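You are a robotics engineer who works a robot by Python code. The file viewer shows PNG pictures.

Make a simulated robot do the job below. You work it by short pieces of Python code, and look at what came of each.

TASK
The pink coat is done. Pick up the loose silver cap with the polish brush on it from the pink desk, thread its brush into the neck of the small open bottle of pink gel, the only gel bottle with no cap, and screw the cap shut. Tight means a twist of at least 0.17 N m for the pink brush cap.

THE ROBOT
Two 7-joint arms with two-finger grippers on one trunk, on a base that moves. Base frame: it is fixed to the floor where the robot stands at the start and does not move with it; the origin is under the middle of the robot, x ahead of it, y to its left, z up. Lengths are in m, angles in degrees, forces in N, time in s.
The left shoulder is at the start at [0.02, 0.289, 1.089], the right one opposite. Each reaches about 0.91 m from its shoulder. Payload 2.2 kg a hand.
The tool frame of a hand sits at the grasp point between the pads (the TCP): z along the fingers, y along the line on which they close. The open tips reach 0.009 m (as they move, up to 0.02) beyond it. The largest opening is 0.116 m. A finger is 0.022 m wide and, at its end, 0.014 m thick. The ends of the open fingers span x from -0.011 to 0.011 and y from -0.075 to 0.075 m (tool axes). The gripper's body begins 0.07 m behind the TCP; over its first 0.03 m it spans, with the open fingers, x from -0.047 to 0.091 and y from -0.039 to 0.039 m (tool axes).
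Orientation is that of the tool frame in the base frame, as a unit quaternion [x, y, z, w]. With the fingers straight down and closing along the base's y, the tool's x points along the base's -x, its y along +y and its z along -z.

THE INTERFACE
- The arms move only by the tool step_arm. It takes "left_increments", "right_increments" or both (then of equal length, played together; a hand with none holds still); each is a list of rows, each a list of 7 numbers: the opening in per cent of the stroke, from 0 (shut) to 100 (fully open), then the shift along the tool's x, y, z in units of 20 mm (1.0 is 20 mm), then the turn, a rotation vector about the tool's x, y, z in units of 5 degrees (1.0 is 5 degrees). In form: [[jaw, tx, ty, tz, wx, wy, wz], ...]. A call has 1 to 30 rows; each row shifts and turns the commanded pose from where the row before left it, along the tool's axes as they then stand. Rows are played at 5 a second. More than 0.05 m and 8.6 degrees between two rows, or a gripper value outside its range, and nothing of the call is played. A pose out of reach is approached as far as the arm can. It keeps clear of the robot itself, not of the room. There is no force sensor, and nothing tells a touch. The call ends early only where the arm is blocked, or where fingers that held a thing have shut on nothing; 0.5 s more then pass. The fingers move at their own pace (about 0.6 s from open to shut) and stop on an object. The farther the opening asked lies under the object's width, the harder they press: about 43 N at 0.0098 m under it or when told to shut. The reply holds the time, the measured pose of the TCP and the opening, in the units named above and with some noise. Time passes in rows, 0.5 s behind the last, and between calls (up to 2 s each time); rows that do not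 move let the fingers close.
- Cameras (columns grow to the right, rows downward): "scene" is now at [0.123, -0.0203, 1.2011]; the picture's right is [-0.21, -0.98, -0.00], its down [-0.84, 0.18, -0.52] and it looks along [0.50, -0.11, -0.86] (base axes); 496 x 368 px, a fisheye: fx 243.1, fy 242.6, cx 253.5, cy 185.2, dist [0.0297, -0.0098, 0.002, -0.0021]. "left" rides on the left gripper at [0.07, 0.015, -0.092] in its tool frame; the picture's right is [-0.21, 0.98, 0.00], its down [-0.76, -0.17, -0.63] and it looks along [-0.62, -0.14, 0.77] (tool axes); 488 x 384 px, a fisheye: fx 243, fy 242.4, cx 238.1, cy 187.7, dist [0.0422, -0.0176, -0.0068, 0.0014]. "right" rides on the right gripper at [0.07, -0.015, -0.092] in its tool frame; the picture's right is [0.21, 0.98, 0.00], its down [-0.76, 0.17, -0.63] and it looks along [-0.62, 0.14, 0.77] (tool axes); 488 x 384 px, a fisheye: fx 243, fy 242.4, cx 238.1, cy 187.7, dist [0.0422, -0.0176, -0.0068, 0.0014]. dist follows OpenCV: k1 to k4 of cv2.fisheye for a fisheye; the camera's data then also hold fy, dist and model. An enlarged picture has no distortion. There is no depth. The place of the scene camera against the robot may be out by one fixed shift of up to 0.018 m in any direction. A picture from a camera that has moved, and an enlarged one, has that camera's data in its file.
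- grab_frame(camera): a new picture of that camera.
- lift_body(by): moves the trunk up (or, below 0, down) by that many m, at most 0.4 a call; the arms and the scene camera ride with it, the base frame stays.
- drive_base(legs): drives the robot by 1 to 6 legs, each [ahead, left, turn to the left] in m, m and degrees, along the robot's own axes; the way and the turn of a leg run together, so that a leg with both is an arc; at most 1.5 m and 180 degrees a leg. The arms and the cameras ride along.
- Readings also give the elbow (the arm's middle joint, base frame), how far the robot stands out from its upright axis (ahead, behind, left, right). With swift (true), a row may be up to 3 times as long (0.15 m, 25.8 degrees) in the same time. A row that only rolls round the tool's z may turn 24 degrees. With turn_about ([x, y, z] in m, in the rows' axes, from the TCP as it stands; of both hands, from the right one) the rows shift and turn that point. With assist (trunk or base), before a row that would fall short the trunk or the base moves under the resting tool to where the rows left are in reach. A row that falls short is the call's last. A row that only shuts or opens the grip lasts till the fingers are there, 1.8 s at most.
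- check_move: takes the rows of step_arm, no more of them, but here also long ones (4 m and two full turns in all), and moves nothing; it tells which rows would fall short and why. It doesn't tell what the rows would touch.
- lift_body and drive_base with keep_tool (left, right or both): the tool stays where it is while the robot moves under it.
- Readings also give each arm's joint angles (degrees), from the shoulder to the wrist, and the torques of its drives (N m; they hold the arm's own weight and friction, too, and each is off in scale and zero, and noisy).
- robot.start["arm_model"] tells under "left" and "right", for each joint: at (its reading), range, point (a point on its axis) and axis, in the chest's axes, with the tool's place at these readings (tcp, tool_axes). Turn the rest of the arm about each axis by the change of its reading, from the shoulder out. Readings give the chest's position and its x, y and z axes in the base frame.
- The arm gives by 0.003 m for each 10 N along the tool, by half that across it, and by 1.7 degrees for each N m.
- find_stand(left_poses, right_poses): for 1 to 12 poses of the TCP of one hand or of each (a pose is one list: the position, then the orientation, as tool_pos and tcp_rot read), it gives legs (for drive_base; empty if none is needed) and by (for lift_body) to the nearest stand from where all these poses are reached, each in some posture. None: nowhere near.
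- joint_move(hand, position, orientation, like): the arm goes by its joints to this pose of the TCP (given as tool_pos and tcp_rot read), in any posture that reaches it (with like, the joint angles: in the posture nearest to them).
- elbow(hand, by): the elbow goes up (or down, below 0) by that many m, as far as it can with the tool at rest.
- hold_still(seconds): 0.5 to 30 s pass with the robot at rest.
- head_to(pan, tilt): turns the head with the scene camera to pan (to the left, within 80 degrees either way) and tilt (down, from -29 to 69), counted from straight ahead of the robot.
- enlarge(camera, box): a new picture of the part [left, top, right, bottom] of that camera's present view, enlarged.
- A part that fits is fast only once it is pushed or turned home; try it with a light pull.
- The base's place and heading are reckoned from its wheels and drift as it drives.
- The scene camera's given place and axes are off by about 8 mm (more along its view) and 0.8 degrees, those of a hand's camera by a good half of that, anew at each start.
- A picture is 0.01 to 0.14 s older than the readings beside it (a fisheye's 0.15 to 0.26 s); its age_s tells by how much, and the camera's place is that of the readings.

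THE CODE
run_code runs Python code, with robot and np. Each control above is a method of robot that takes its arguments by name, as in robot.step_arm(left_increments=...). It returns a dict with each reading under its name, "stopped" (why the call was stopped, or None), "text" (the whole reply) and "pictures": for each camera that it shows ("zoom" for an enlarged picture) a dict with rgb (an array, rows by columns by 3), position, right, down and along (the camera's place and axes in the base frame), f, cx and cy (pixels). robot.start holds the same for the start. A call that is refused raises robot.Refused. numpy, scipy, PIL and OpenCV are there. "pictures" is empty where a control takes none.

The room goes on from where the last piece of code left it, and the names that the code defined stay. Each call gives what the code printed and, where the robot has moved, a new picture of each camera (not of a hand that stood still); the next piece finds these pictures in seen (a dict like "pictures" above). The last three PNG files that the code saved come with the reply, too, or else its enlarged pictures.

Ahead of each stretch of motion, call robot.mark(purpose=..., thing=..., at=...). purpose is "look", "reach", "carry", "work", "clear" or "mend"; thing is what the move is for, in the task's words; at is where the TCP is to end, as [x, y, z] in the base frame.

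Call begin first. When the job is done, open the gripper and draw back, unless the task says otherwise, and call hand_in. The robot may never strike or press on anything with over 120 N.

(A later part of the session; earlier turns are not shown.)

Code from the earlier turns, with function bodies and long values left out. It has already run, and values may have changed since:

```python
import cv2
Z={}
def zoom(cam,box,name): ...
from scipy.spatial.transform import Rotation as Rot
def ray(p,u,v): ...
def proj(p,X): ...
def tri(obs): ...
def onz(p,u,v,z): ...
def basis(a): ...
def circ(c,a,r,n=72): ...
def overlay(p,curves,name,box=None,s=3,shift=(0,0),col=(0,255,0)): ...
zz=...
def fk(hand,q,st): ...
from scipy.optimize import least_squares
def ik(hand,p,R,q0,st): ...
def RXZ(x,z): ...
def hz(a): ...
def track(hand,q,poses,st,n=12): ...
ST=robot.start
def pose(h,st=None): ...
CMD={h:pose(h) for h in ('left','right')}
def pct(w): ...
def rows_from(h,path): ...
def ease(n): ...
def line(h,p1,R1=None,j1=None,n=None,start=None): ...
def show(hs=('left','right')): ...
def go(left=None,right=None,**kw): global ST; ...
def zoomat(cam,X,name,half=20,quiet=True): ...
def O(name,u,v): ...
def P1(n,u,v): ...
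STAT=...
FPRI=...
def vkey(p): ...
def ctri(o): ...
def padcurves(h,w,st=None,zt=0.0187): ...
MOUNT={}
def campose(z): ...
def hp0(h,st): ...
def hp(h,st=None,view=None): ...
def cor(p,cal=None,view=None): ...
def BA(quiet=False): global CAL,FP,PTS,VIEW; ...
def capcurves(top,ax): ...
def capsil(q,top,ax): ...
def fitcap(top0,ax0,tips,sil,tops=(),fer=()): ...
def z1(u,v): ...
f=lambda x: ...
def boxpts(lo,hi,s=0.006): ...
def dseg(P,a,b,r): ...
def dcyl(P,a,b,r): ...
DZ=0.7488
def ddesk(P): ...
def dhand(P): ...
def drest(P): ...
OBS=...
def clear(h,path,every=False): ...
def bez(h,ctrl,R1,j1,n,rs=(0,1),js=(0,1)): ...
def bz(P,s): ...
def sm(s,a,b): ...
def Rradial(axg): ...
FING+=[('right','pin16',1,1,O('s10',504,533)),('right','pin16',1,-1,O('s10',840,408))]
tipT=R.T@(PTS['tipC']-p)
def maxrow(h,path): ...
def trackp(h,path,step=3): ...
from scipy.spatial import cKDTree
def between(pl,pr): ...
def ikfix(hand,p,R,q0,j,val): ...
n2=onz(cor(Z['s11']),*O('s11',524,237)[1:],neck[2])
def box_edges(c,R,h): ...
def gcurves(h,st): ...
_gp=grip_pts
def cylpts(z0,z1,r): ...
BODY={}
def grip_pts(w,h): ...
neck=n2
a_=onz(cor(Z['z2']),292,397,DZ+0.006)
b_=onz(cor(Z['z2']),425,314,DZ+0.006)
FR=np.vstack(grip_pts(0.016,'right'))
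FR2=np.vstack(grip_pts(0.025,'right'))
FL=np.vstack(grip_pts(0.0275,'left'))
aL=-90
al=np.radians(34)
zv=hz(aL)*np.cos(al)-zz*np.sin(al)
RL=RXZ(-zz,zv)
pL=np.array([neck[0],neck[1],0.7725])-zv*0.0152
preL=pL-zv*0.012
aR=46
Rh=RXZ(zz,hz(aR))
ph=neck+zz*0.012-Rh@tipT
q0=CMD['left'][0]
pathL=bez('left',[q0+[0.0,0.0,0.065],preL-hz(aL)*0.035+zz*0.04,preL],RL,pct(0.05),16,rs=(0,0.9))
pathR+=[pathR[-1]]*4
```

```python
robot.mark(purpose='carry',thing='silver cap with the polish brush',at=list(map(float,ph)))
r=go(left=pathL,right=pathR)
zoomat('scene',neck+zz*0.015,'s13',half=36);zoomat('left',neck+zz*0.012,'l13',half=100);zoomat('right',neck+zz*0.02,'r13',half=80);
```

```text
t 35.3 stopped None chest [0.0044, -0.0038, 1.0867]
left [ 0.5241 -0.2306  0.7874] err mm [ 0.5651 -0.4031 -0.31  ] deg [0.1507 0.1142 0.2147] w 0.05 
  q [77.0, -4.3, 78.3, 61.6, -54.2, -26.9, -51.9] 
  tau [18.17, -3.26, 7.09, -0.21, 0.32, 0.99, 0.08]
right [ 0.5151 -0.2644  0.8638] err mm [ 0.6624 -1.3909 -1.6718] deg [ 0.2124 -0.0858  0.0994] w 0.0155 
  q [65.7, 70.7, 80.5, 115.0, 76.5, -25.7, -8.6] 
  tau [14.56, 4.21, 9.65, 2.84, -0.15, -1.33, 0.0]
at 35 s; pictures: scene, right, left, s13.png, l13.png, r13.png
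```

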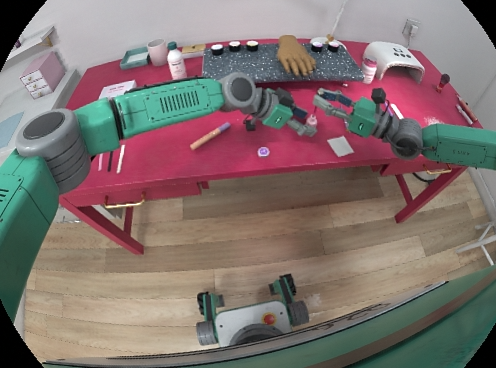

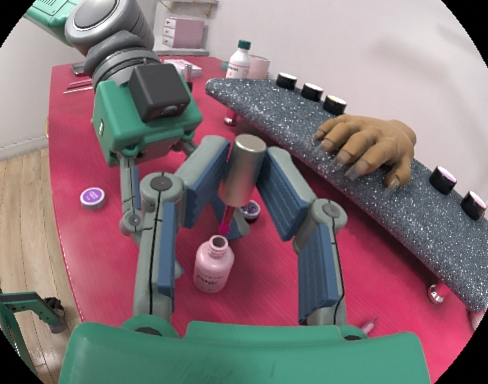

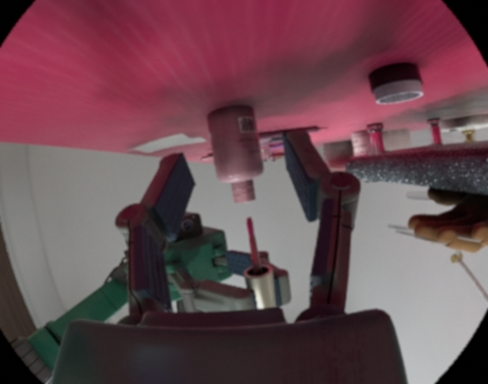

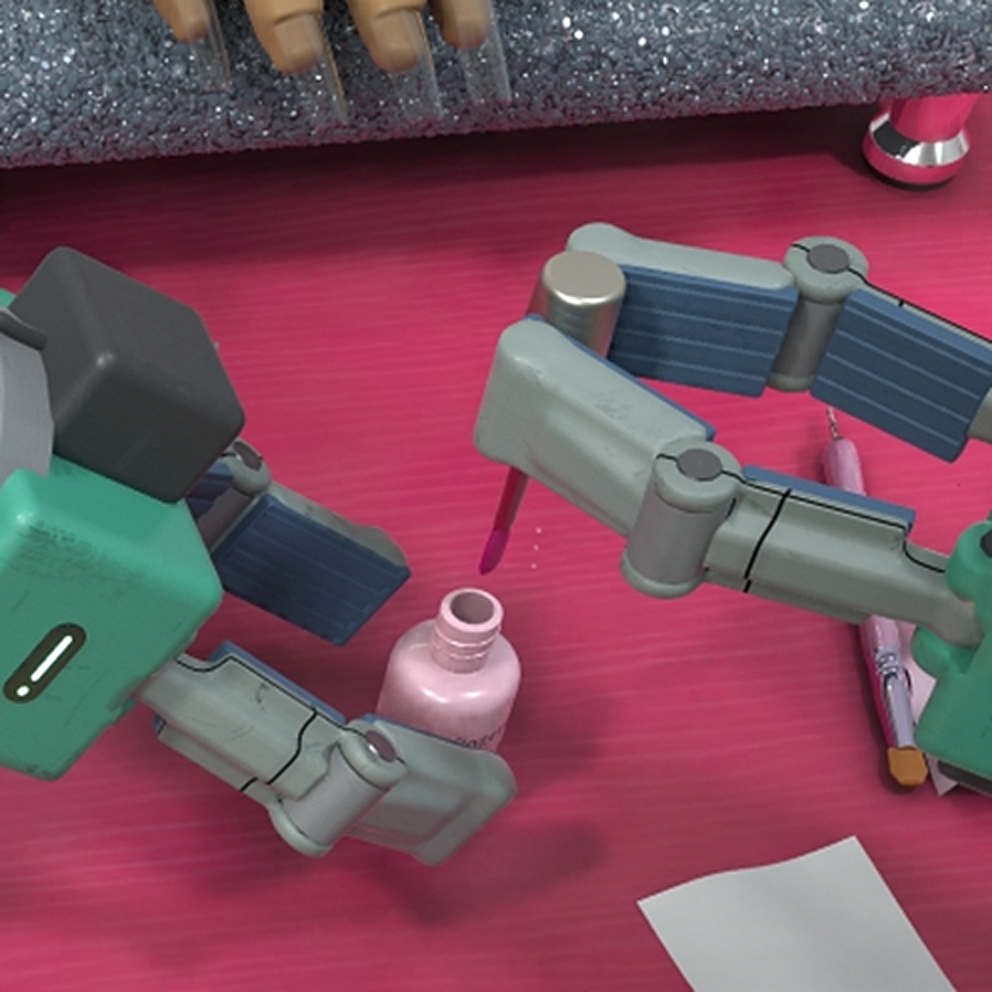

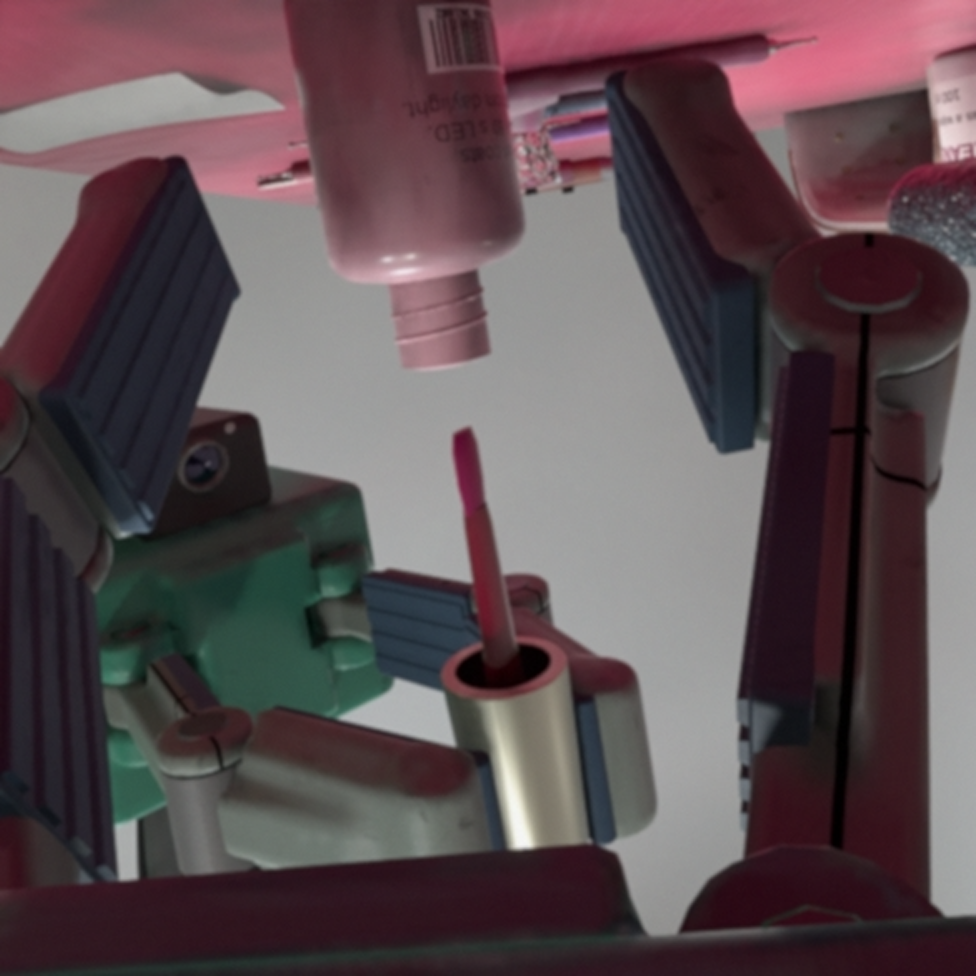

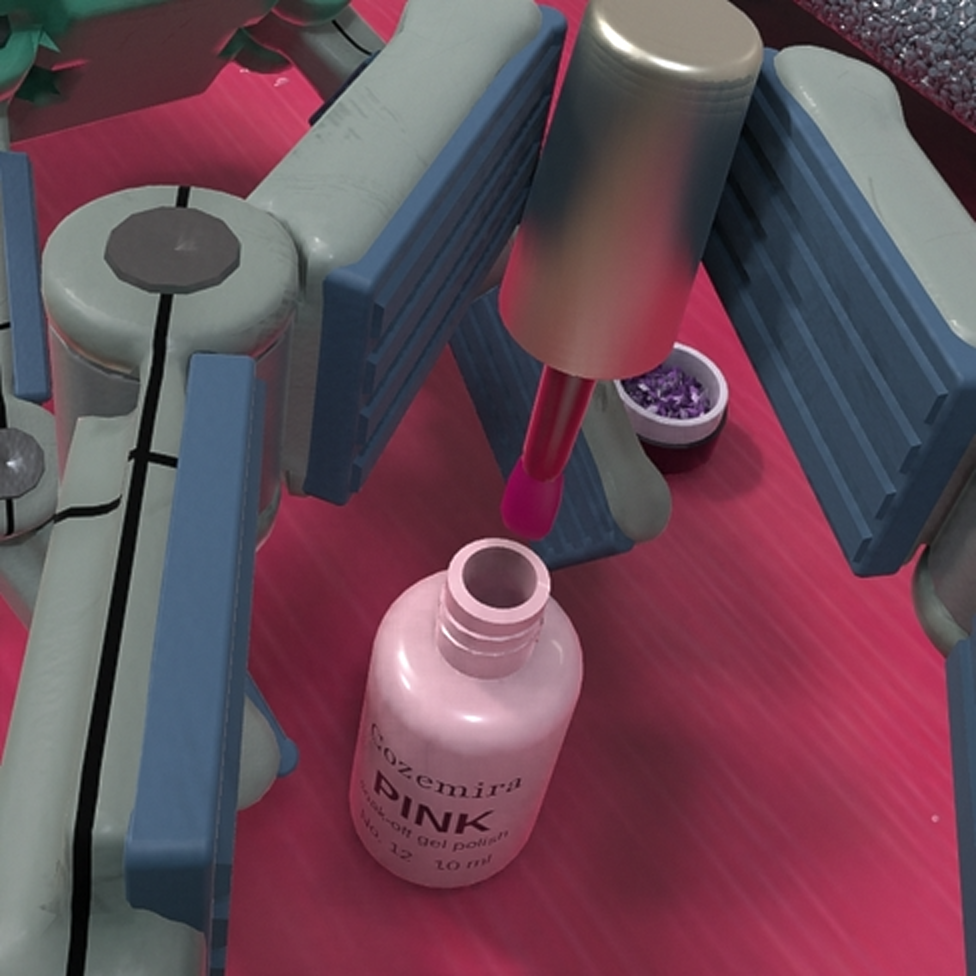

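```python
STAT['neck']=[O('s11',524,237),O('s12',551,443),O('s13',471,610),O('l13',446,358),O('r13',499.5,580.5)]
STAT['tipD']=[O('s13',484,573),O('l13',462,428),O('r13',526,538)]
STAT['topD']=[O('s13',583,276),O('r13',675,22)]
STAT['d1']+=[O('s13',534,567),O('r13',935,819)];STAT['d2']+=[O('s13',536,547)];STAT['d3']+=[O('s13',539,531)]
STAT['ball']+=[O('l13',814,39)];STAT['pot']+=[O('s11',156,125)]
STAT['tipE']=[O('s11',512,595),O('l11',472,569),O('r11',459,632)];STAT['topE']=[O('s11',636,243),O('r11',612,108)]
FING+=[('right','pin16',1,-1,O('r13',173,249)),('right','pin16',1,-1,O('s13',699,464)),('right','pin16',1,1,O('s13',829,259)),('right','pin16',-1,-1,O('l13',204,724)),
('right','pin16',1,-1,O('r11',97,337)),('right','pin16',1,1,O('r12',367,171)),('right','pin16',1,-1,O('s11',888,474)),('right','pin16',1,1,O('s11',903,140)),('right','pin16',-1,-1,O('l11',236,898)),('right','pin16',-1,1,O('l11',378,610)),
('left','pin50',1,1,O('l13',869,277)),('left','pin50',-1,-1,O('s13',380,746)),('left','pin50',-1,1,O('s13',247,457)),('left','pin50',-1,-1,O('r13',6,463)),('left','pin50',-1,1,O('s12b',297,511)),('left','pin50',-1,-1,O('s12b',592,643))]
FPRI['pin50']=([0.0122,0.0415,-0.023],[0.0003,0.002,0.002])
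BA(True)
neck=PTS['neck'];pl_,Rl_=hp('left');pr_,Rr_=hp('right')
print('neck',neck,'tip',PTS['tipD'],'top',PTS['topD'],'desk',PTS['d1'],FP['pin50'],FP['pin16'])
print('left',pl_,CMD['left'][0],'right',pr_,CMD['right'][0])
topT=Rr_.T@(PTS['topD']-pr_);tipT=Rr_.T@(PTS['tipD']-pr_);print(topT,tipT)
def botcurves(n): return [circ(n,zz,0.0061),circ(n,zz,0.0043),circ(n-zz*0.0105,zz,0.0061),circ(n-zz*0.018,zz,0.0138),circ(n-zz*0.050,zz,0.0138)]
top=PTS['topD'];ax=PTS['tipD']-top;ax/=np.linalg.norm(ax);print(ax)
c=botcurves(neck)+capcurves(top,ax)
overlay(cor(Z['l13']),c,'o1',[100,0,380,440],s=3);overlay(cor(Z['r13']),c,'o2',[130,0,410,460],s=3);
```

```text
captop ('scene', 3.9) [ 0.4097 -0.4949]
('top', 1, -1) ('scene', 3.9) [-0.6806  0.4097]
('tip114', 1, -1) ('left', 5.2) [-0.9356 -1.0978]
('tip114', 1, -1) ('scene', 5.2) [-0.8504  0.0604]
cost 148.6851209508633 368
scene [ -8.6062 -13.7815  -3.9886] [-0.8871  0.1278  0.3742] sd [0.6275 0.65   0.8158]
left [ 2.4999 -0.8017  2.8152] [-0.1404 -0.3962 -0.5627] sd [0.2039 0.2506 0.3501]
right [-1.9969 -1.5173  7.9511] [-0.0487 -0.4056  0.2666] sd [0.1598 0.2061 0.2586]
neck [ 0.5242 -0.2527  0.8002] tip [ 0.5247 -0.2538  0.8097] top [ 0.5245 -0.2559  0.8784] desk [ 0.5827 -0.301   0.7492] [ 0.0123  0.041  -0.0251] [ 0.0123  0.0314 -0.0227]
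left [ 0.5238 -0.2302  0.788 ] [ 0.5235 -0.2302  0.7877] right [ 0.5154 -0.2647  0.8635] [ 0.5144 -0.263   0.8655]
[0.0149 0.0004 0.0127] [-0.0538 -0.0008  0.0141]
[ 0.004   0.0297 -0.9995]
at 35 s; pictures: o1.png, o2.png
```

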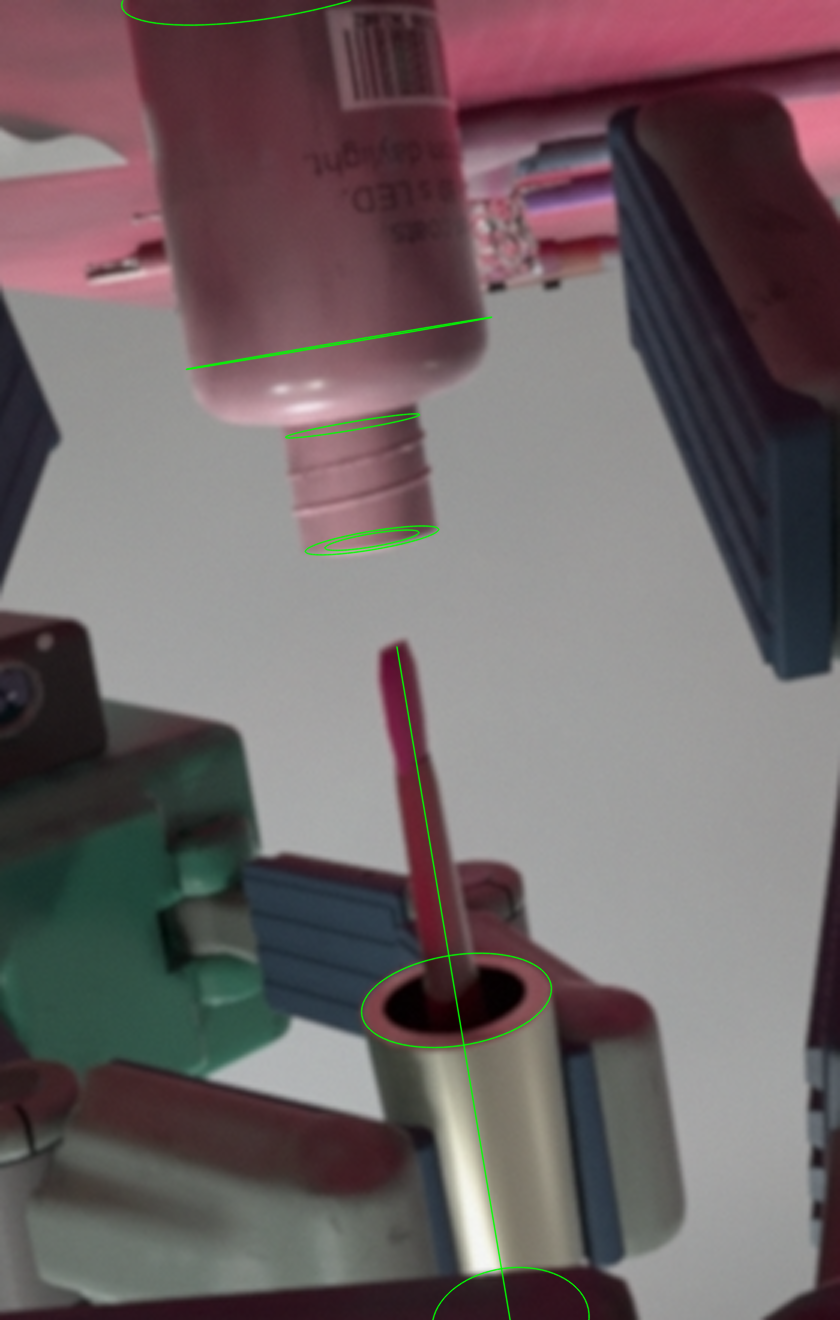

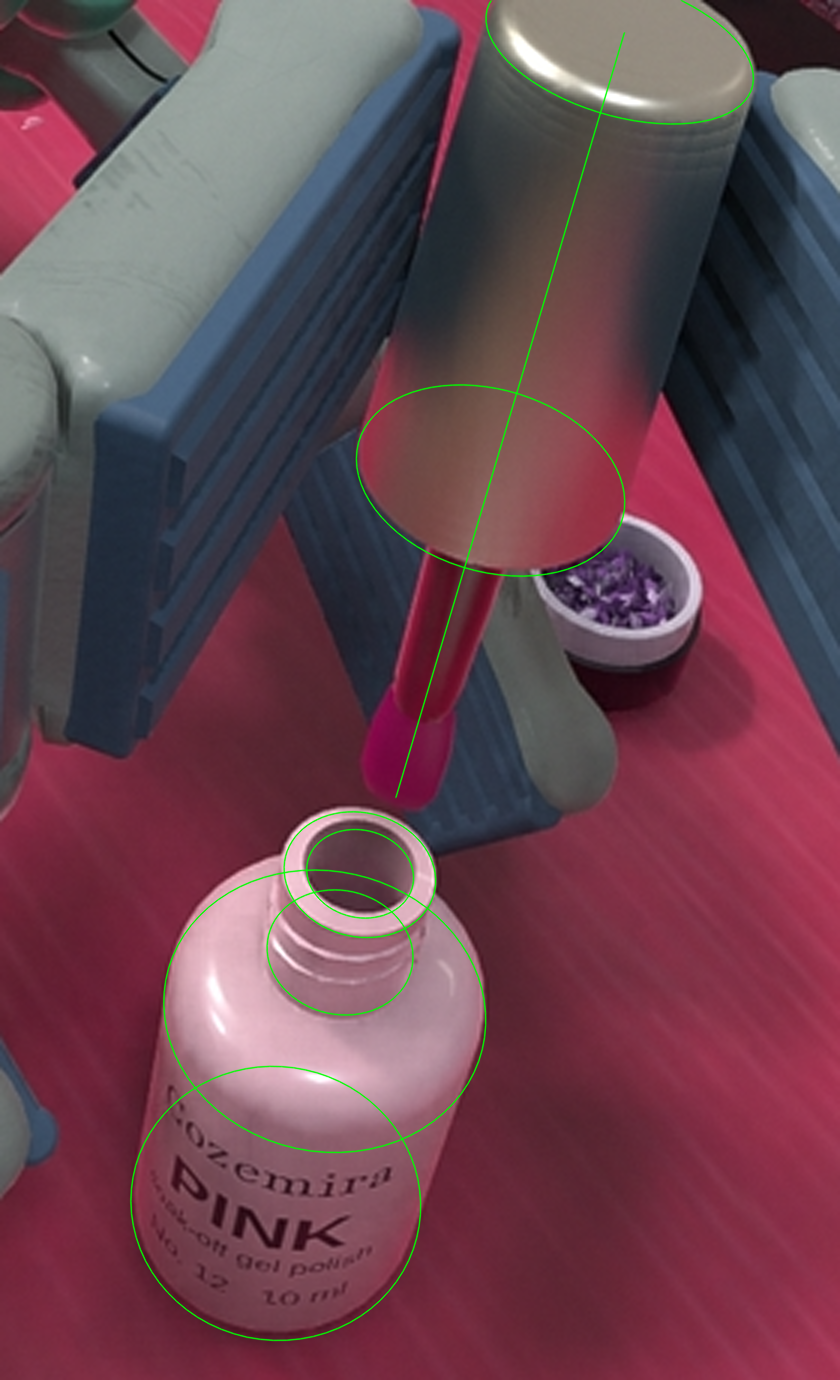

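```python
def align(a,b):
    v=np.cross(a,b);return Rot.from_rotvec(v/np.linalg.norm(v)*np.arcsin(np.linalg.norm(v))).as_matrix()
CMD['left']=(pl_,Rl_);CMD['right']=(pr_,Rr_)
pL=np.array([neck[0],neck[1],0.7728])-zv*0.0148
Rh=align(ax,-zz)@Rr_;ph=neck+zz*0.004-Rh@tipT
pathL=line('left',pL,RL,pct(0.034),n=4)+[(pL,RL,pct(0.029)),(pL,RL,pct(0.0235))]
pathR=line('right',ph,Rh,n=6)
robot.mark(purpose='reach',thing='open bottle of pink gel',at=list(map(float,pL)))
r=go(left=pathL,right=pathR)
zoomat('scene',neck+zz*0.02,'s14',half=28);zoomat('left',neck+zz*0.002,'l14',half=100);zoomat('right',neck+zz*0.02,'r14',half=80);
```

```text
t 36.6 stopped None chest [0.0043, -0.0038, 1.0867]
left [ 0.5248 -0.2411  0.7818] err mm [ 0.5752 -0.6518  0.7239] deg [ 0.3697 -0.1811  0.0045] w 0.0247 
  q [75.9, -6.2, 78.6, 58.7, -53.9, -27.5, -53.4] 
  tau [18.27, -3.03, 7.28, -0.94, 0.45, 0.9, 0.25]
right [ 0.514  -0.2609  0.8608] err mm [-1.1436  1.1236  2.4958] deg [-0.203  -0.197  -0.0043] w 0.0155 
  q [65.5, 70.4, 80.6, 115.2, 78.1, -24.4, -11.4] 
  tau [14.06, 5.26, 9.81, 3.28, -0.07, -1.26, -0.02]
at 37 s; pictures: scene, right, left, s14.png, l14.png, r14.png
```

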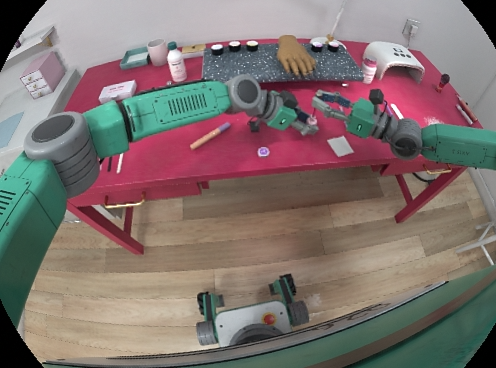

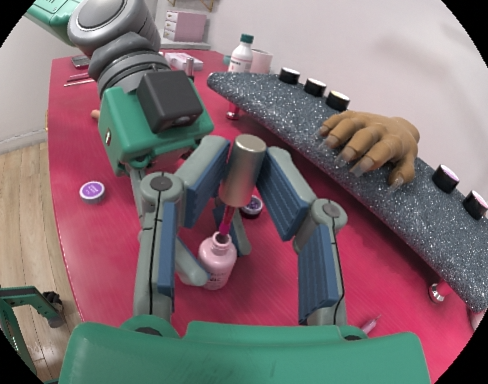

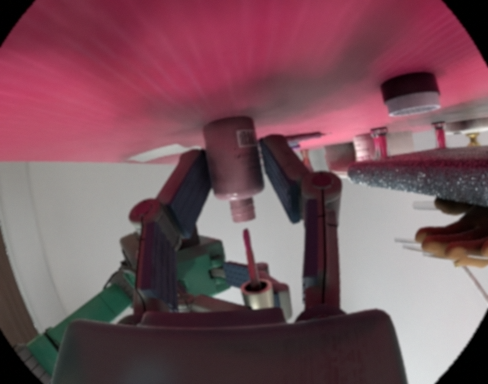

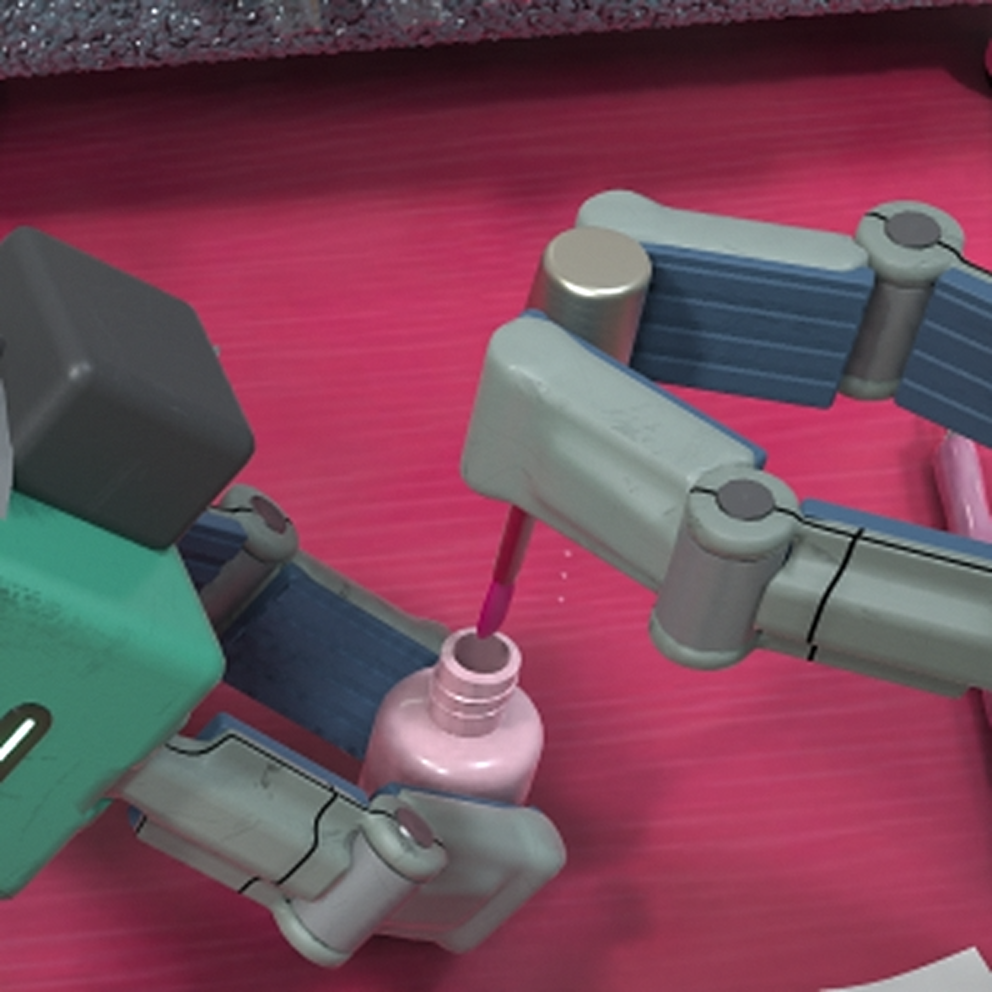

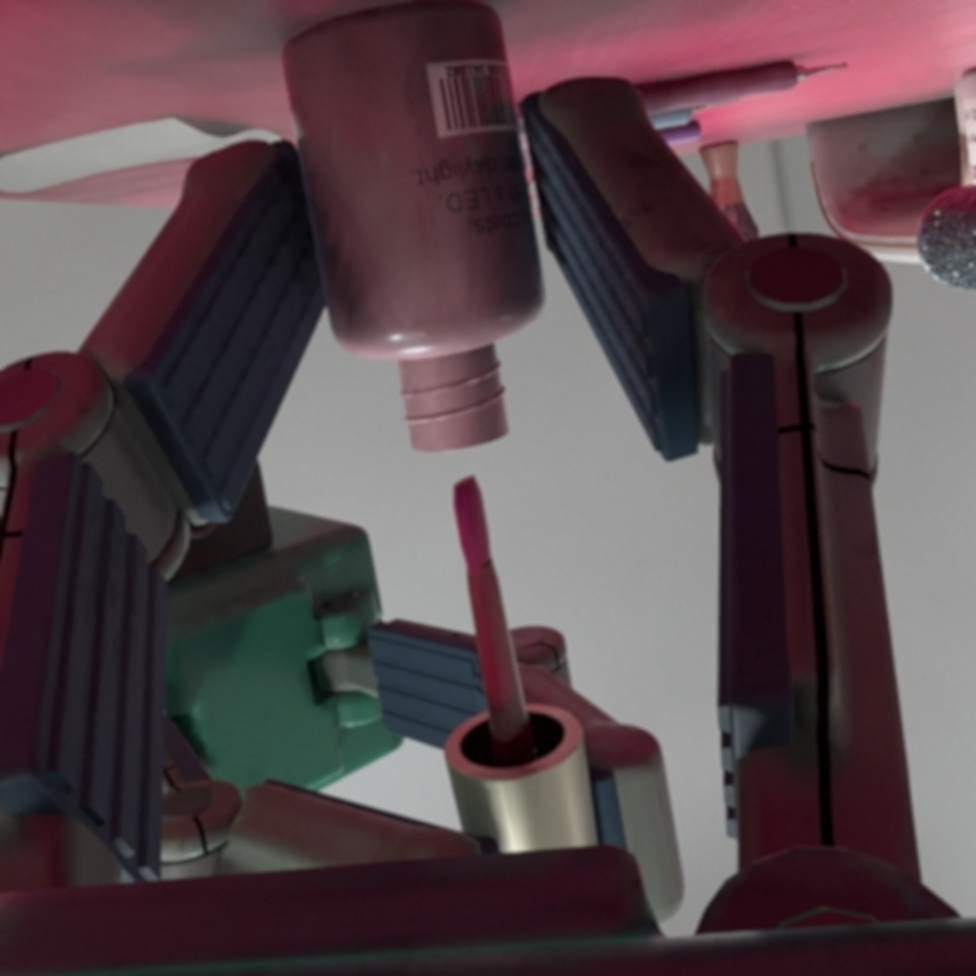

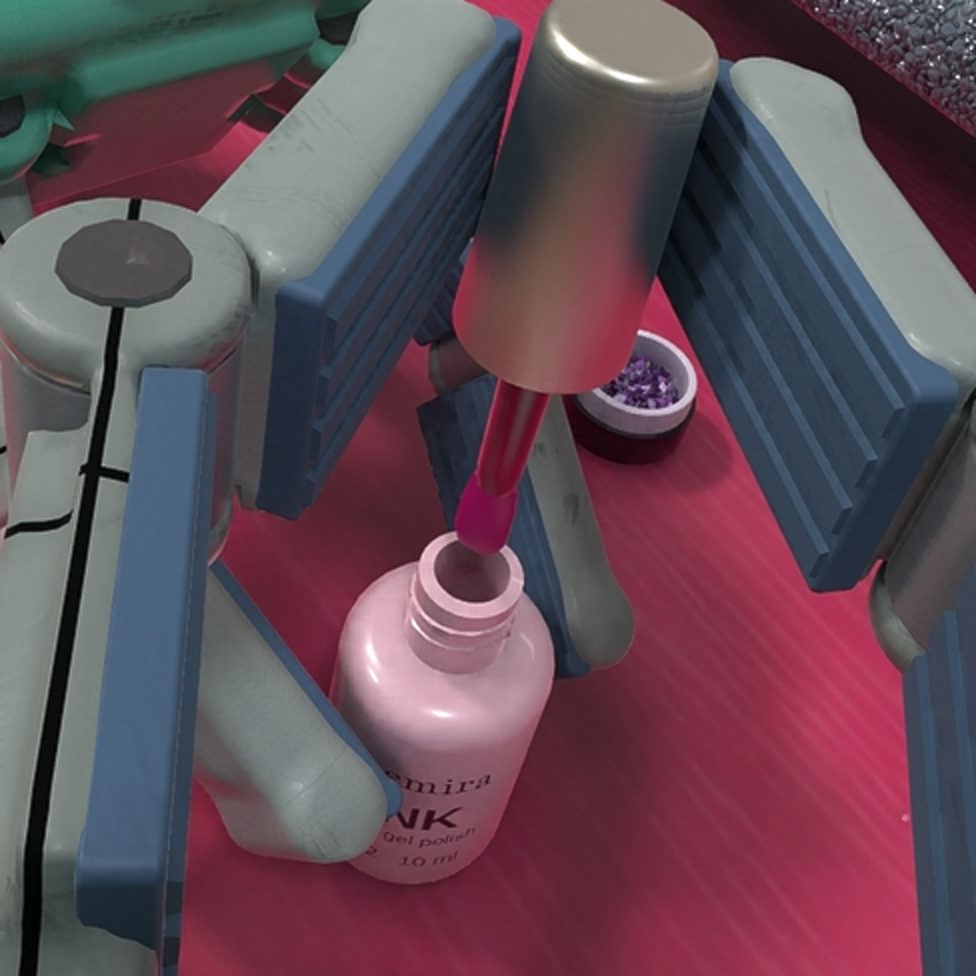

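```python
zoomat('scene',neck+zz*0.025,'s15',half=22);zoomat('left',neck+zz*0.002,'l15',half=100);zoomat('right',neck+zz*0.012,'r15',half=45);
```

```text
at 37 s; pictures: s15.png, l15.png, r15.png
```

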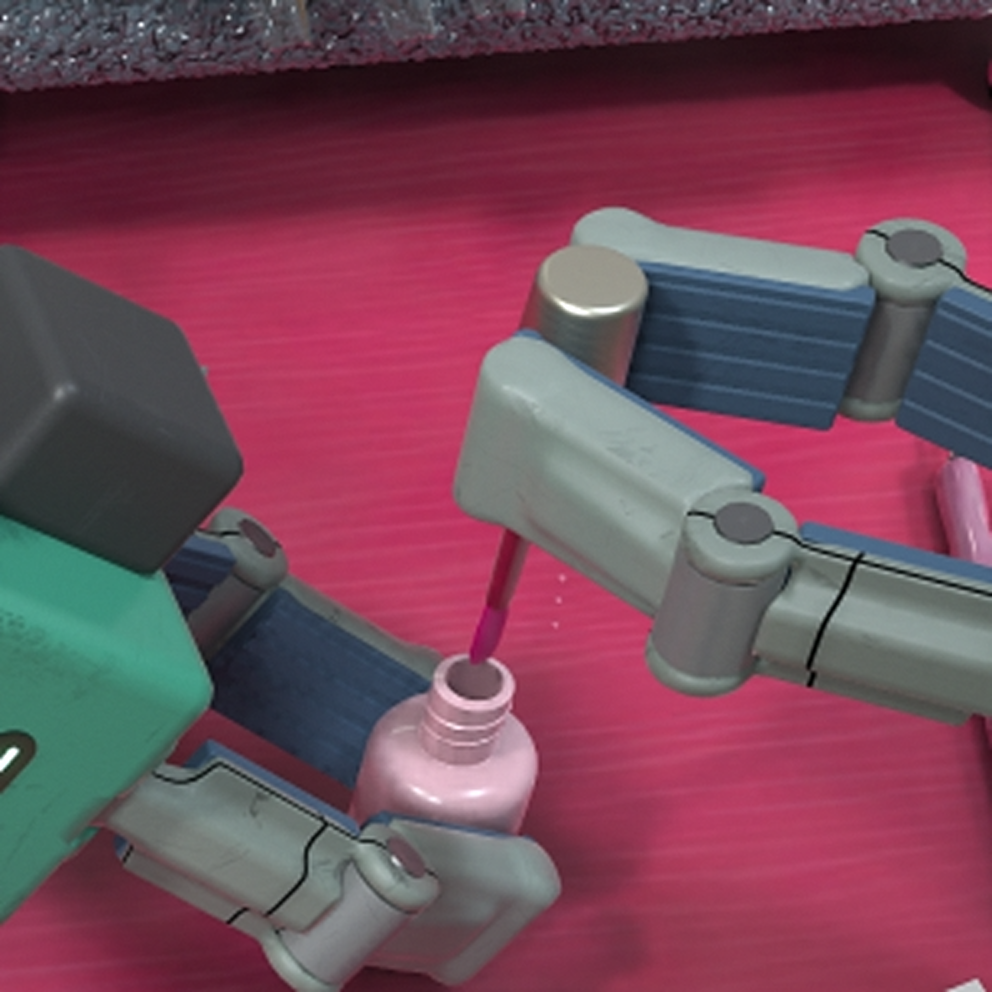

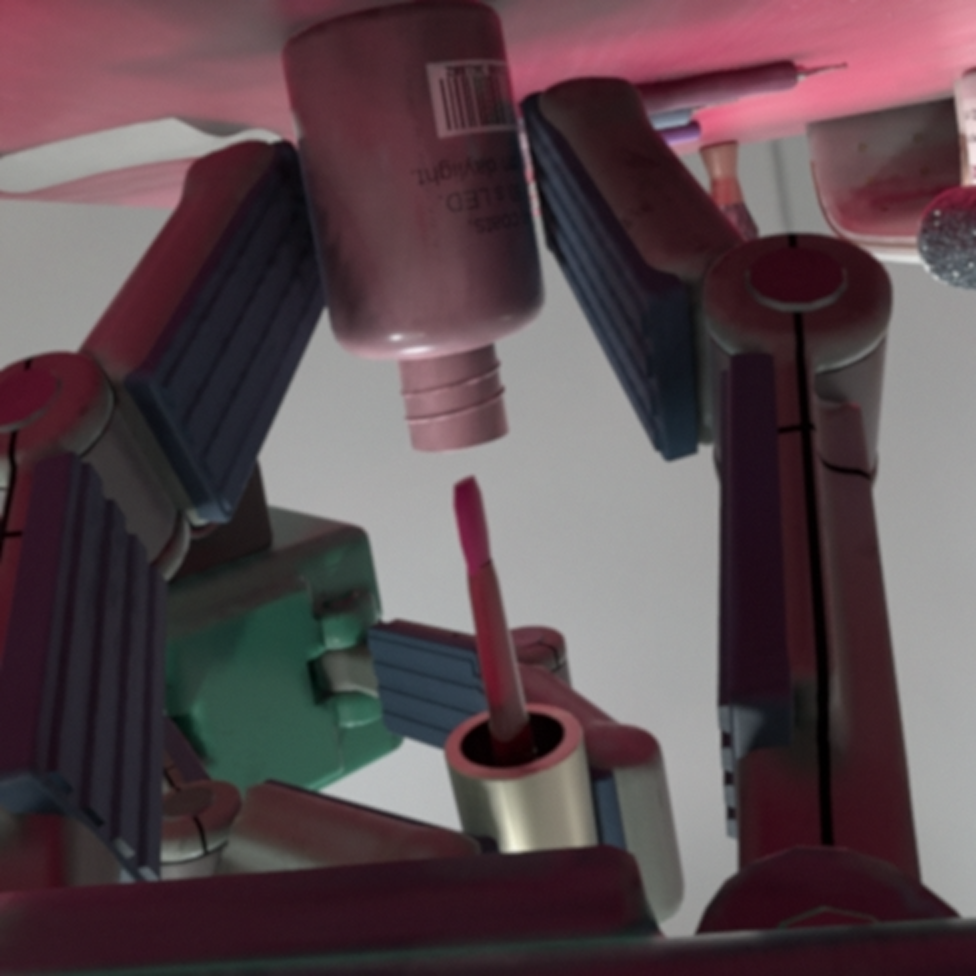

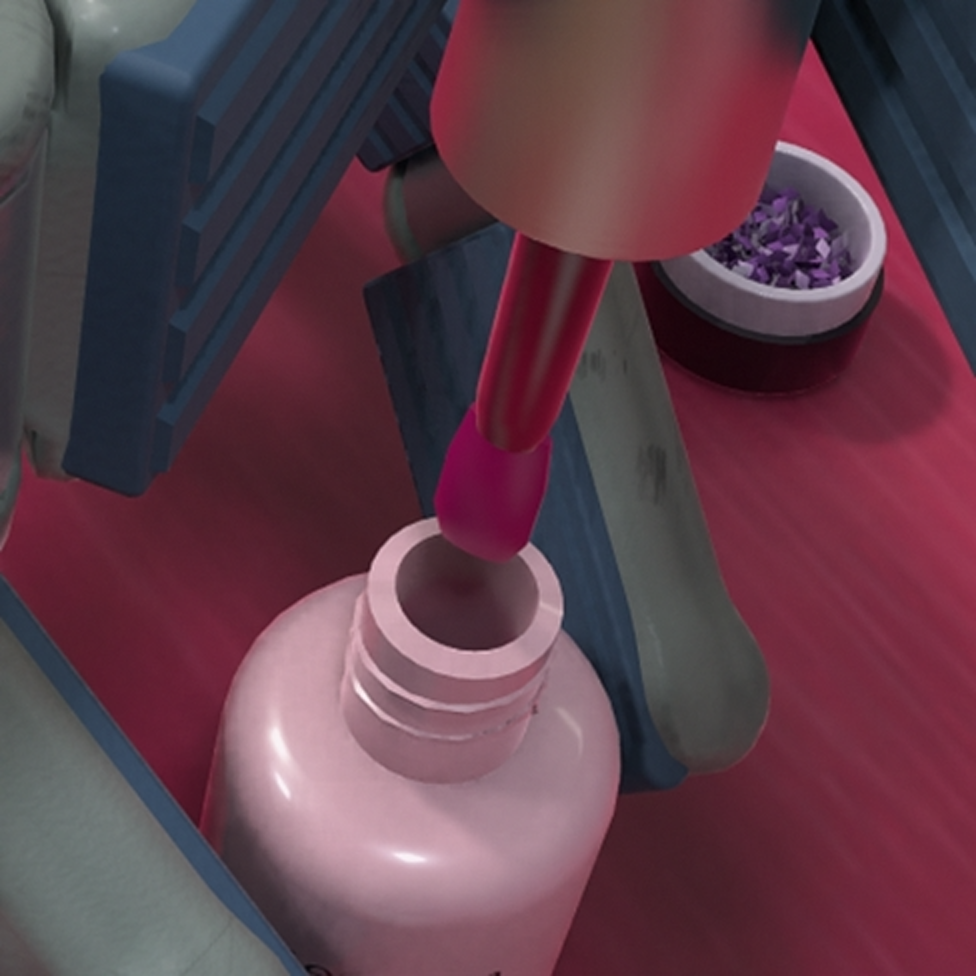

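```python
STAT['neckF']=[O('s15',474,682),O('l15',459,439),O('r15',465,594),O('s14',481,657)]
STAT['tipF']=[O('s15',477,661),O('l15',466,478),O('r15',480,553)]
STAT['topF']=[O('s15',593,277),O('r14',630,38)]
STAT['d1']+=[O('s15',556,625),O('r14',906,817)];STAT['d2']+=[O('s15',559,599)];STAT['d3']+=[O('s15',562,578)]
STAT['ball']+=[O('l15',844,66)]
FING+=[('right','pin16',1,-1,O('r14',124,261)),('right','pin16',1,-1,O('s15',744,523)),('right','pin16',1,1,O('s15',915,247)),
('left','pin25',1,1,O('l15',797,276)),('left','pin25',-1,-1,O('s15',406,857)),('left','pin25',-1,1,O('s15',259,537))]
FPRI['pin25']=([0.0122,0.034,-0.0227],[0.0003,0.002,0.0005])
BA(True)
neck=PTS['neckF'];pl_,Rl_=hp('left');pr_,Rr_=hp('right')
print('neck',neck,'tip',PTS['tipF'],'top',PTS['topF'],FP['pin25'],'old neck',PTS['neck'])
print('left',pl_,CMD['left'][0],'right',pr_,CMD['right'][0])
print(Rr_.T@(PTS['topF']-pr_),Rr_.T@(PTS['tipF']-pr_))
print('rim by left ray',onz(cor(Z['l15']),*O('l15',514,741)[1:],PTS['topF'][2]-0.0342))
```

```text
captop ('scene', 3.9) [ 0.4103 -0.4995]
('top', 1, -1) ('scene', 3.9) [-0.6768  0.4154]
('top', 1, 1) ('right', 3.9) [-0.6007 -0.0706]
('tip23', -1, -1) ('right', 5.2) [-0.2866 -0.529 ]
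('tip114', 1, -1) ('left', 5.2) [-0.8962 -1.0904]
('tip114', 1, -1) ('scene', 5.2) [-0.8463  0.0549]
cost 164.11932515918912 399
scene [ -8.4278 -13.4785  -3.8109] [-0.8435  0.1068  0.3658] sd [0.6026 0.6008 0.7832]
left [ 2.3856 -0.8566  2.7889] [-0.1811 -0.3661 -0.5445] sd [0.192  0.2212 0.3311]
right [-1.9776 -1.5758  7.8975] [-0.1112 -0.4044  0.2742] sd [0.1519 0.192  0.2447]
neck [ 0.5237 -0.2522  0.8009] tip [ 0.5237 -0.2519  0.8055] top [ 0.523  -0.2523  0.8745] [ 0.0122  0.0347 -0.023 ] old neck [ 0.5242 -0.2526  0.8004]
left [ 0.5244 -0.2409  0.7804] [ 0.5242 -0.2404  0.7811] right [ 0.5141 -0.2613  0.86  ] [ 0.5151 -0.262   0.8583]
[0.0148 0.0005 0.0124] [-0.0542 -0.0005  0.0145]
rim by left ray [ 0.5241 -0.2516  0.8403]
at 37 s; pictures: none, as the robot has not moved
```

```python
CMD['right']=(pr_,Rr_)
topT=np.array([0.0148,0.0005,0.0126]);tipT=np.array([-0.054,-0.0006,0.0143]);rimT=topT+(tipT-topT)*0.0342/0.0688
axw=Rr_@(tipT-topT);axw/=np.linalg.norm(axw)
Rh=align(axw,-zz)@Rr_;ph=neck+zz*0.003-Rh@rimT
pathR=line('right',ph,Rh,n=8)
pathL=[(*CMD['left'],pct(0.0195))]*8
robot.mark(purpose='work',thing='polish brush into the neck of the pink gel bottle',at=list(map(float,ph)))
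r=go(left=pathL,right=pathR)
zoomat('scene',neck+zz*0.01,'s16',half=24);zoomat('left',neck-zz*0.004,'l16',half=90);zoomat('right',neck+zz*0.01,'r16',half=80);
```

```text
t 38.7 stopped None chest [0.0043, -0.0038, 1.0867]
left [ 0.5245 -0.2407  0.7816] err mm [ 0.2752 -0.2518  0.5239] deg [ 0.2602 -0.0716  0.038 ] w 0.0245 
  q [76.0, -6.1, 78.5, 58.8, -53.9, -27.5, -53.2] 
  tau [17.33, -4.31, 7.71, -1.07, 0.41, 0.81, 0.03]
right [ 0.5169 -0.2619  0.8229] err mm [ 2.3943 -0.5337 -0.749 ] deg [-0.1332  0.1471 -0.3423] w 0.0155 
  q [63.1, 67.7, 78.6, 111.3, 76.4, -27.9, -11.3] 
  tau [14.46, 4.95, 9.19, 2.74, -0.14, -1.41, -0.03]
at 39 s; pictures: scene, right, s16.png, l16.png, r16.png
```

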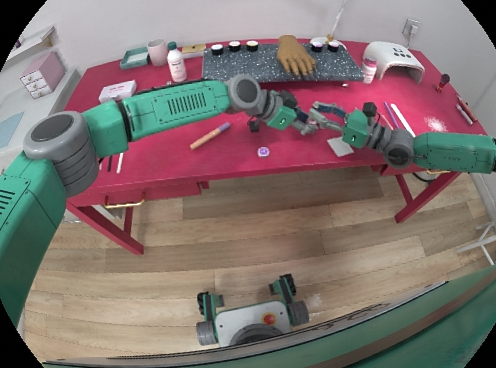

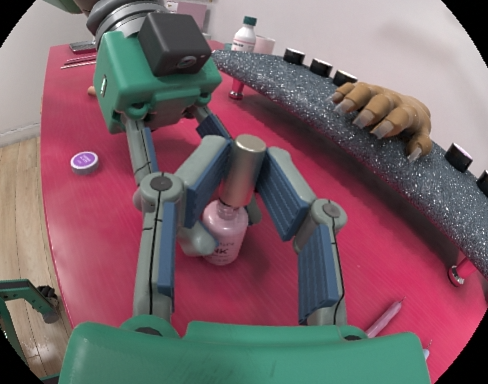

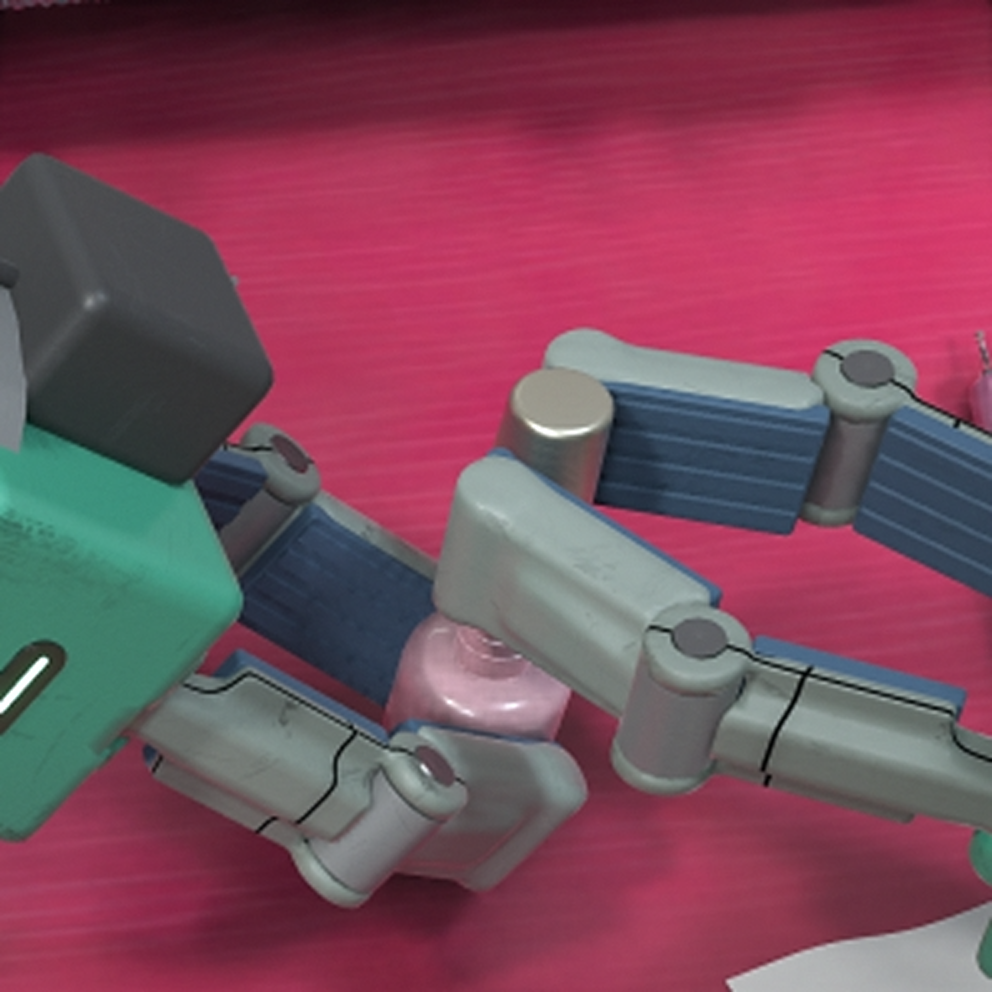

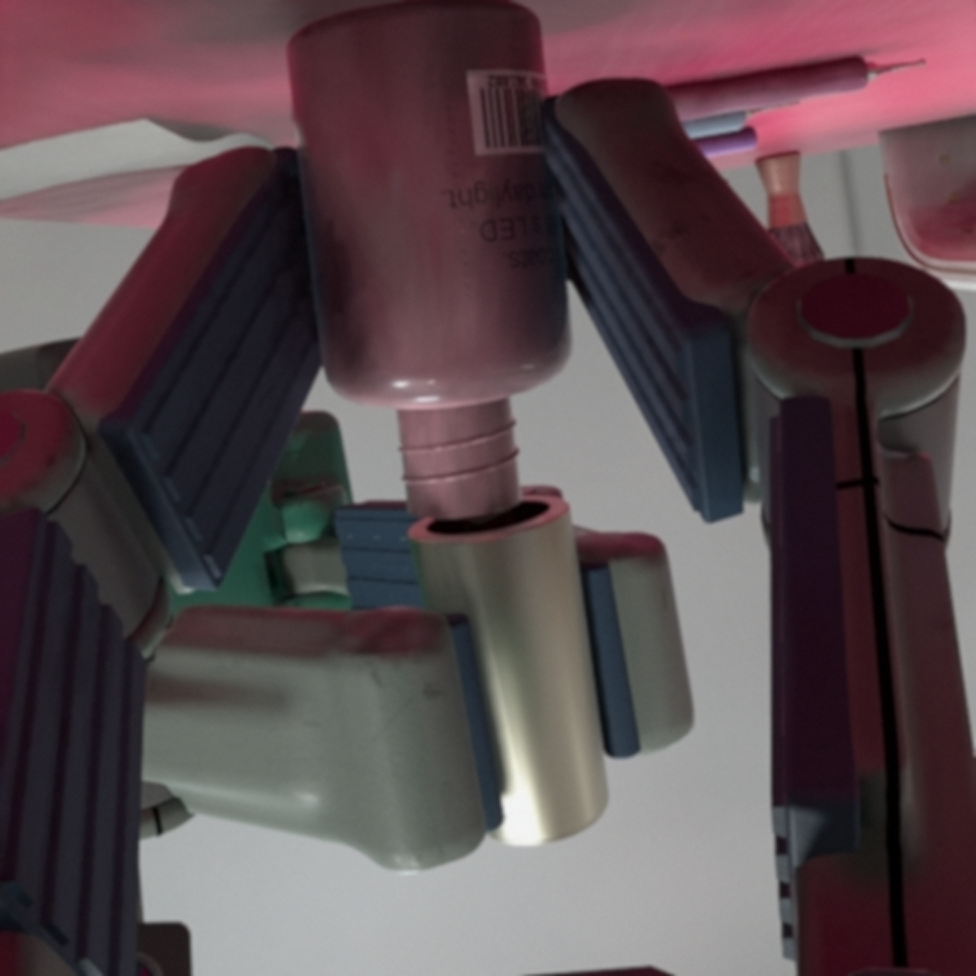

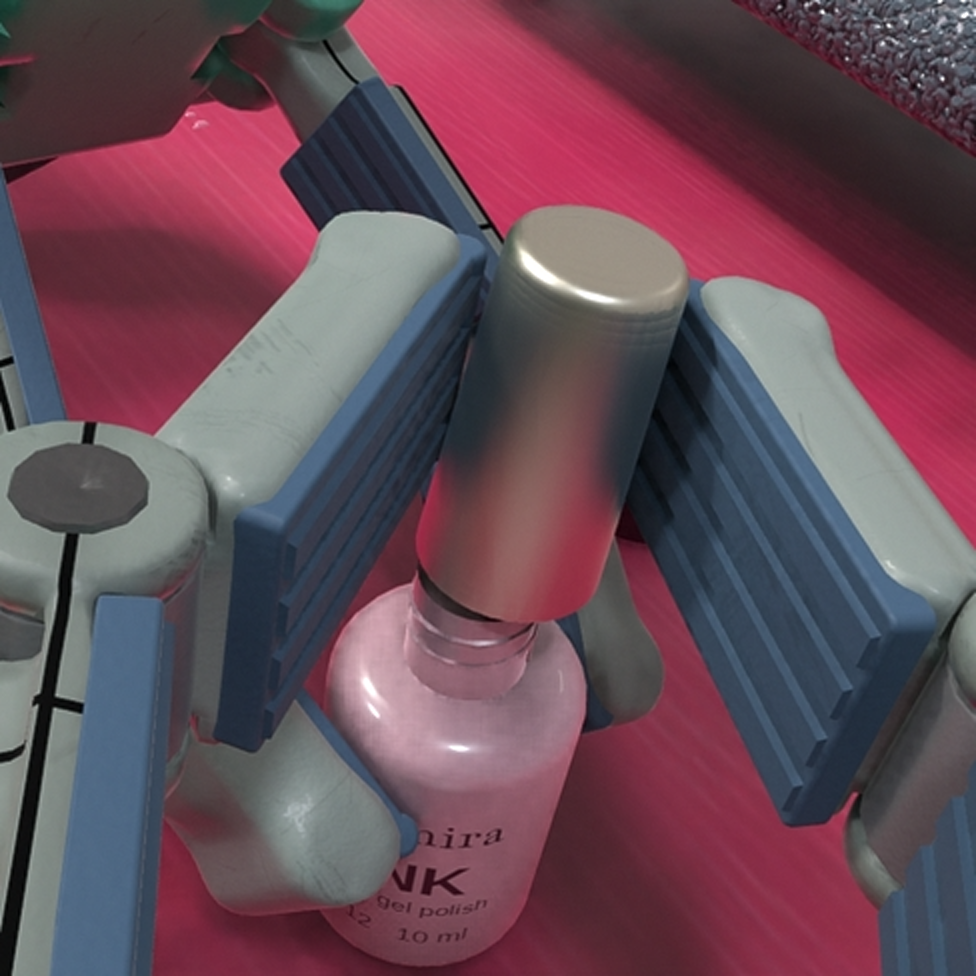

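```python
STAT['topG']=[O('s16',562,401),O('r16',597,254)]
STAT['ball']+=[O('l16',921,63),O('s16',979,336)]
FING+=[('right','pin16',1,-1,O('r16',78,486)),('right','pin16',1,-1,O('s16',700,638)),('right','pin16',1,1,O('s16',867,369)),
('left','pin24',1,1,O('l16',855,307)),('left','pin24',-1,-1,O('s16',434,764)),('left','pin24',-1,1,O('s16',289,453))]
FPRI['pin24']=([0.0122,0.034,-0.0227],[0.0003,0.002,0.0005])
BA(True)
def botc(n,a): return [circ(n,a,0.0061),circ(n+a*0.0105,a,0.0061),circ(n+a*0.018,a,0.0137),circ(n+a*0.049,a,0.0137),circ(n,a,0.0043)]
def fitbot(n0,nsil,bsil):
    def un(x):
        a=np.array([x[3],x[4],-1.]);return n0+x[:3],a/np.linalg.norm(a)
    C={id(o[0]):cor(o[0]) for o in nsil+bsil}
    def f(x):
        n,a=un(x);c=botc(n,a);r=[]
        for cs,obs in((c[:2],nsil),(c[2:4],bsil)):
            for o in obs:
                q=C[id(o[0])];H=cv2.convexHull(proj(q,np.vstack(cs)).astype(np.float32))
                r.append(cv2.pointPolygonTest(H,(float(o[1]),float(o[2])),True)/q['f']*((n-q['position'])@q['along'])*1000)
        return np.r_[r,x[2]*300]
    def jac(x):
        h=np.array([1e-4]*3+[2e-3]*2);return np.array([(f(x+np.eye(5)[i]*h[i])-f(x-np.eye(5)[i]*h[i]))/2/h[i] for i in range(5)]).T
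    s=least_squares(f,np.zeros(5),jac=jac,x_scale=[.001]*3+[.02]*2);print('res mm',np.round(s.fun,2));return un(s.x)
nk,ba=fitbot(neck,[O('l16',399,420),O('l16',409,505),O('l16',511,410),O('l16',521,492),O('r16',404,645),O('r16',527,668),O('r16',460,699),O('s16',490,677),O('s16',459,640)],
 [O('l16',290,80),O('l16',319,340),O('l16',544,55),O('l16',569,315),O('r16',329,670),O('r16',584,710),O('r16',533,880),O('s16',393,690),O('s16',564,715)])
top,ax=fitcap(PTS['topG'],-zz,[],[O('l16',411,545),O('l16',424,600),O('l16',572,515),O('l16',607,790),O('l16',480,542),O('r16',418,520),O('r16',603,575),O('r16',500,620),O('r16',500,265),O('r16',682,305)],tops=STAT['topG'])
rim=top+ax*0.0338
print('neck',nk,ba,'\ncap',top,ax,'rim',rim,'rim-neck mm',(rim-nk)*1000,'\nhand',hp('right')[0],CMD['right'][0],hp('left')[0])
c=botc(nk,ba)+capcurves(top,ax)
overlay(cor(Z['l16']),c,'o1',[100,0,380,440],s=3);overlay(cor(Z['r16']),c,'o2',[130,80,410,488],s=3);
```

```text
captop ('scene', 3.9) [ 0.4097 -0.501 ]
('top', 1, -1) ('scene', 3.9) [-0.6756  0.4143]
('top', 1, 1) ('right', 3.9) [-0.6106 -0.0712]
('tip23', -1, -1) ('right', 5.2) [-0.2952 -0.5284]
('tip114', 1, -1) ('left', 5.2) [-0.8899 -1.0992]
('tip114', 1, -1) ('scene', 5.2) [-0.8458  0.0583]
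cost 166.59672211434153 416
scene [ -8.4195 -13.5293  -3.806 ] [-0.8485  0.1107  0.3601] sd [0.5925 0.5905 0.7723]
left [ 2.377  -0.8008  2.7715] [-0.1718 -0.3659 -0.5469] sd [0.1858 0.2074 0.3227]
right [-1.9708 -1.5306  7.8544] [-0.1014 -0.4038  0.2741] sd [0.1488 0.187  0.2391]
res mm [ 0.08  0.03 -0.06 -0.22 -0.32 -0.02  0.09 -0.01  0.25  0.4   0.17  0.17  0.31  0.05  0.17  0.21  0.34  0.27  0.1 ]
res mm [ 0.37 -1.08  0.19 -1.73  0.15  0.31 -0.14 -0.49  3.1  -0.43  0.36 -0.6   0.7  -0.15]
neck [ 0.5227 -0.2527  0.8013] [ 0.0619  0.0002 -0.9981] 
cap [ 0.5247 -0.2527  0.8392] [ 0.0068 -0.0256 -0.9996] rim [ 0.5249 -0.2536  0.8054] rim-neck mm [ 2.1759 -0.837   4.1238] 
hand [ 0.5161 -0.262   0.8228] [ 0.5145 -0.2614  0.8236] [ 0.5249 -0.2404  0.7807]
at 39 s; pictures: o1.png, o2.png
```

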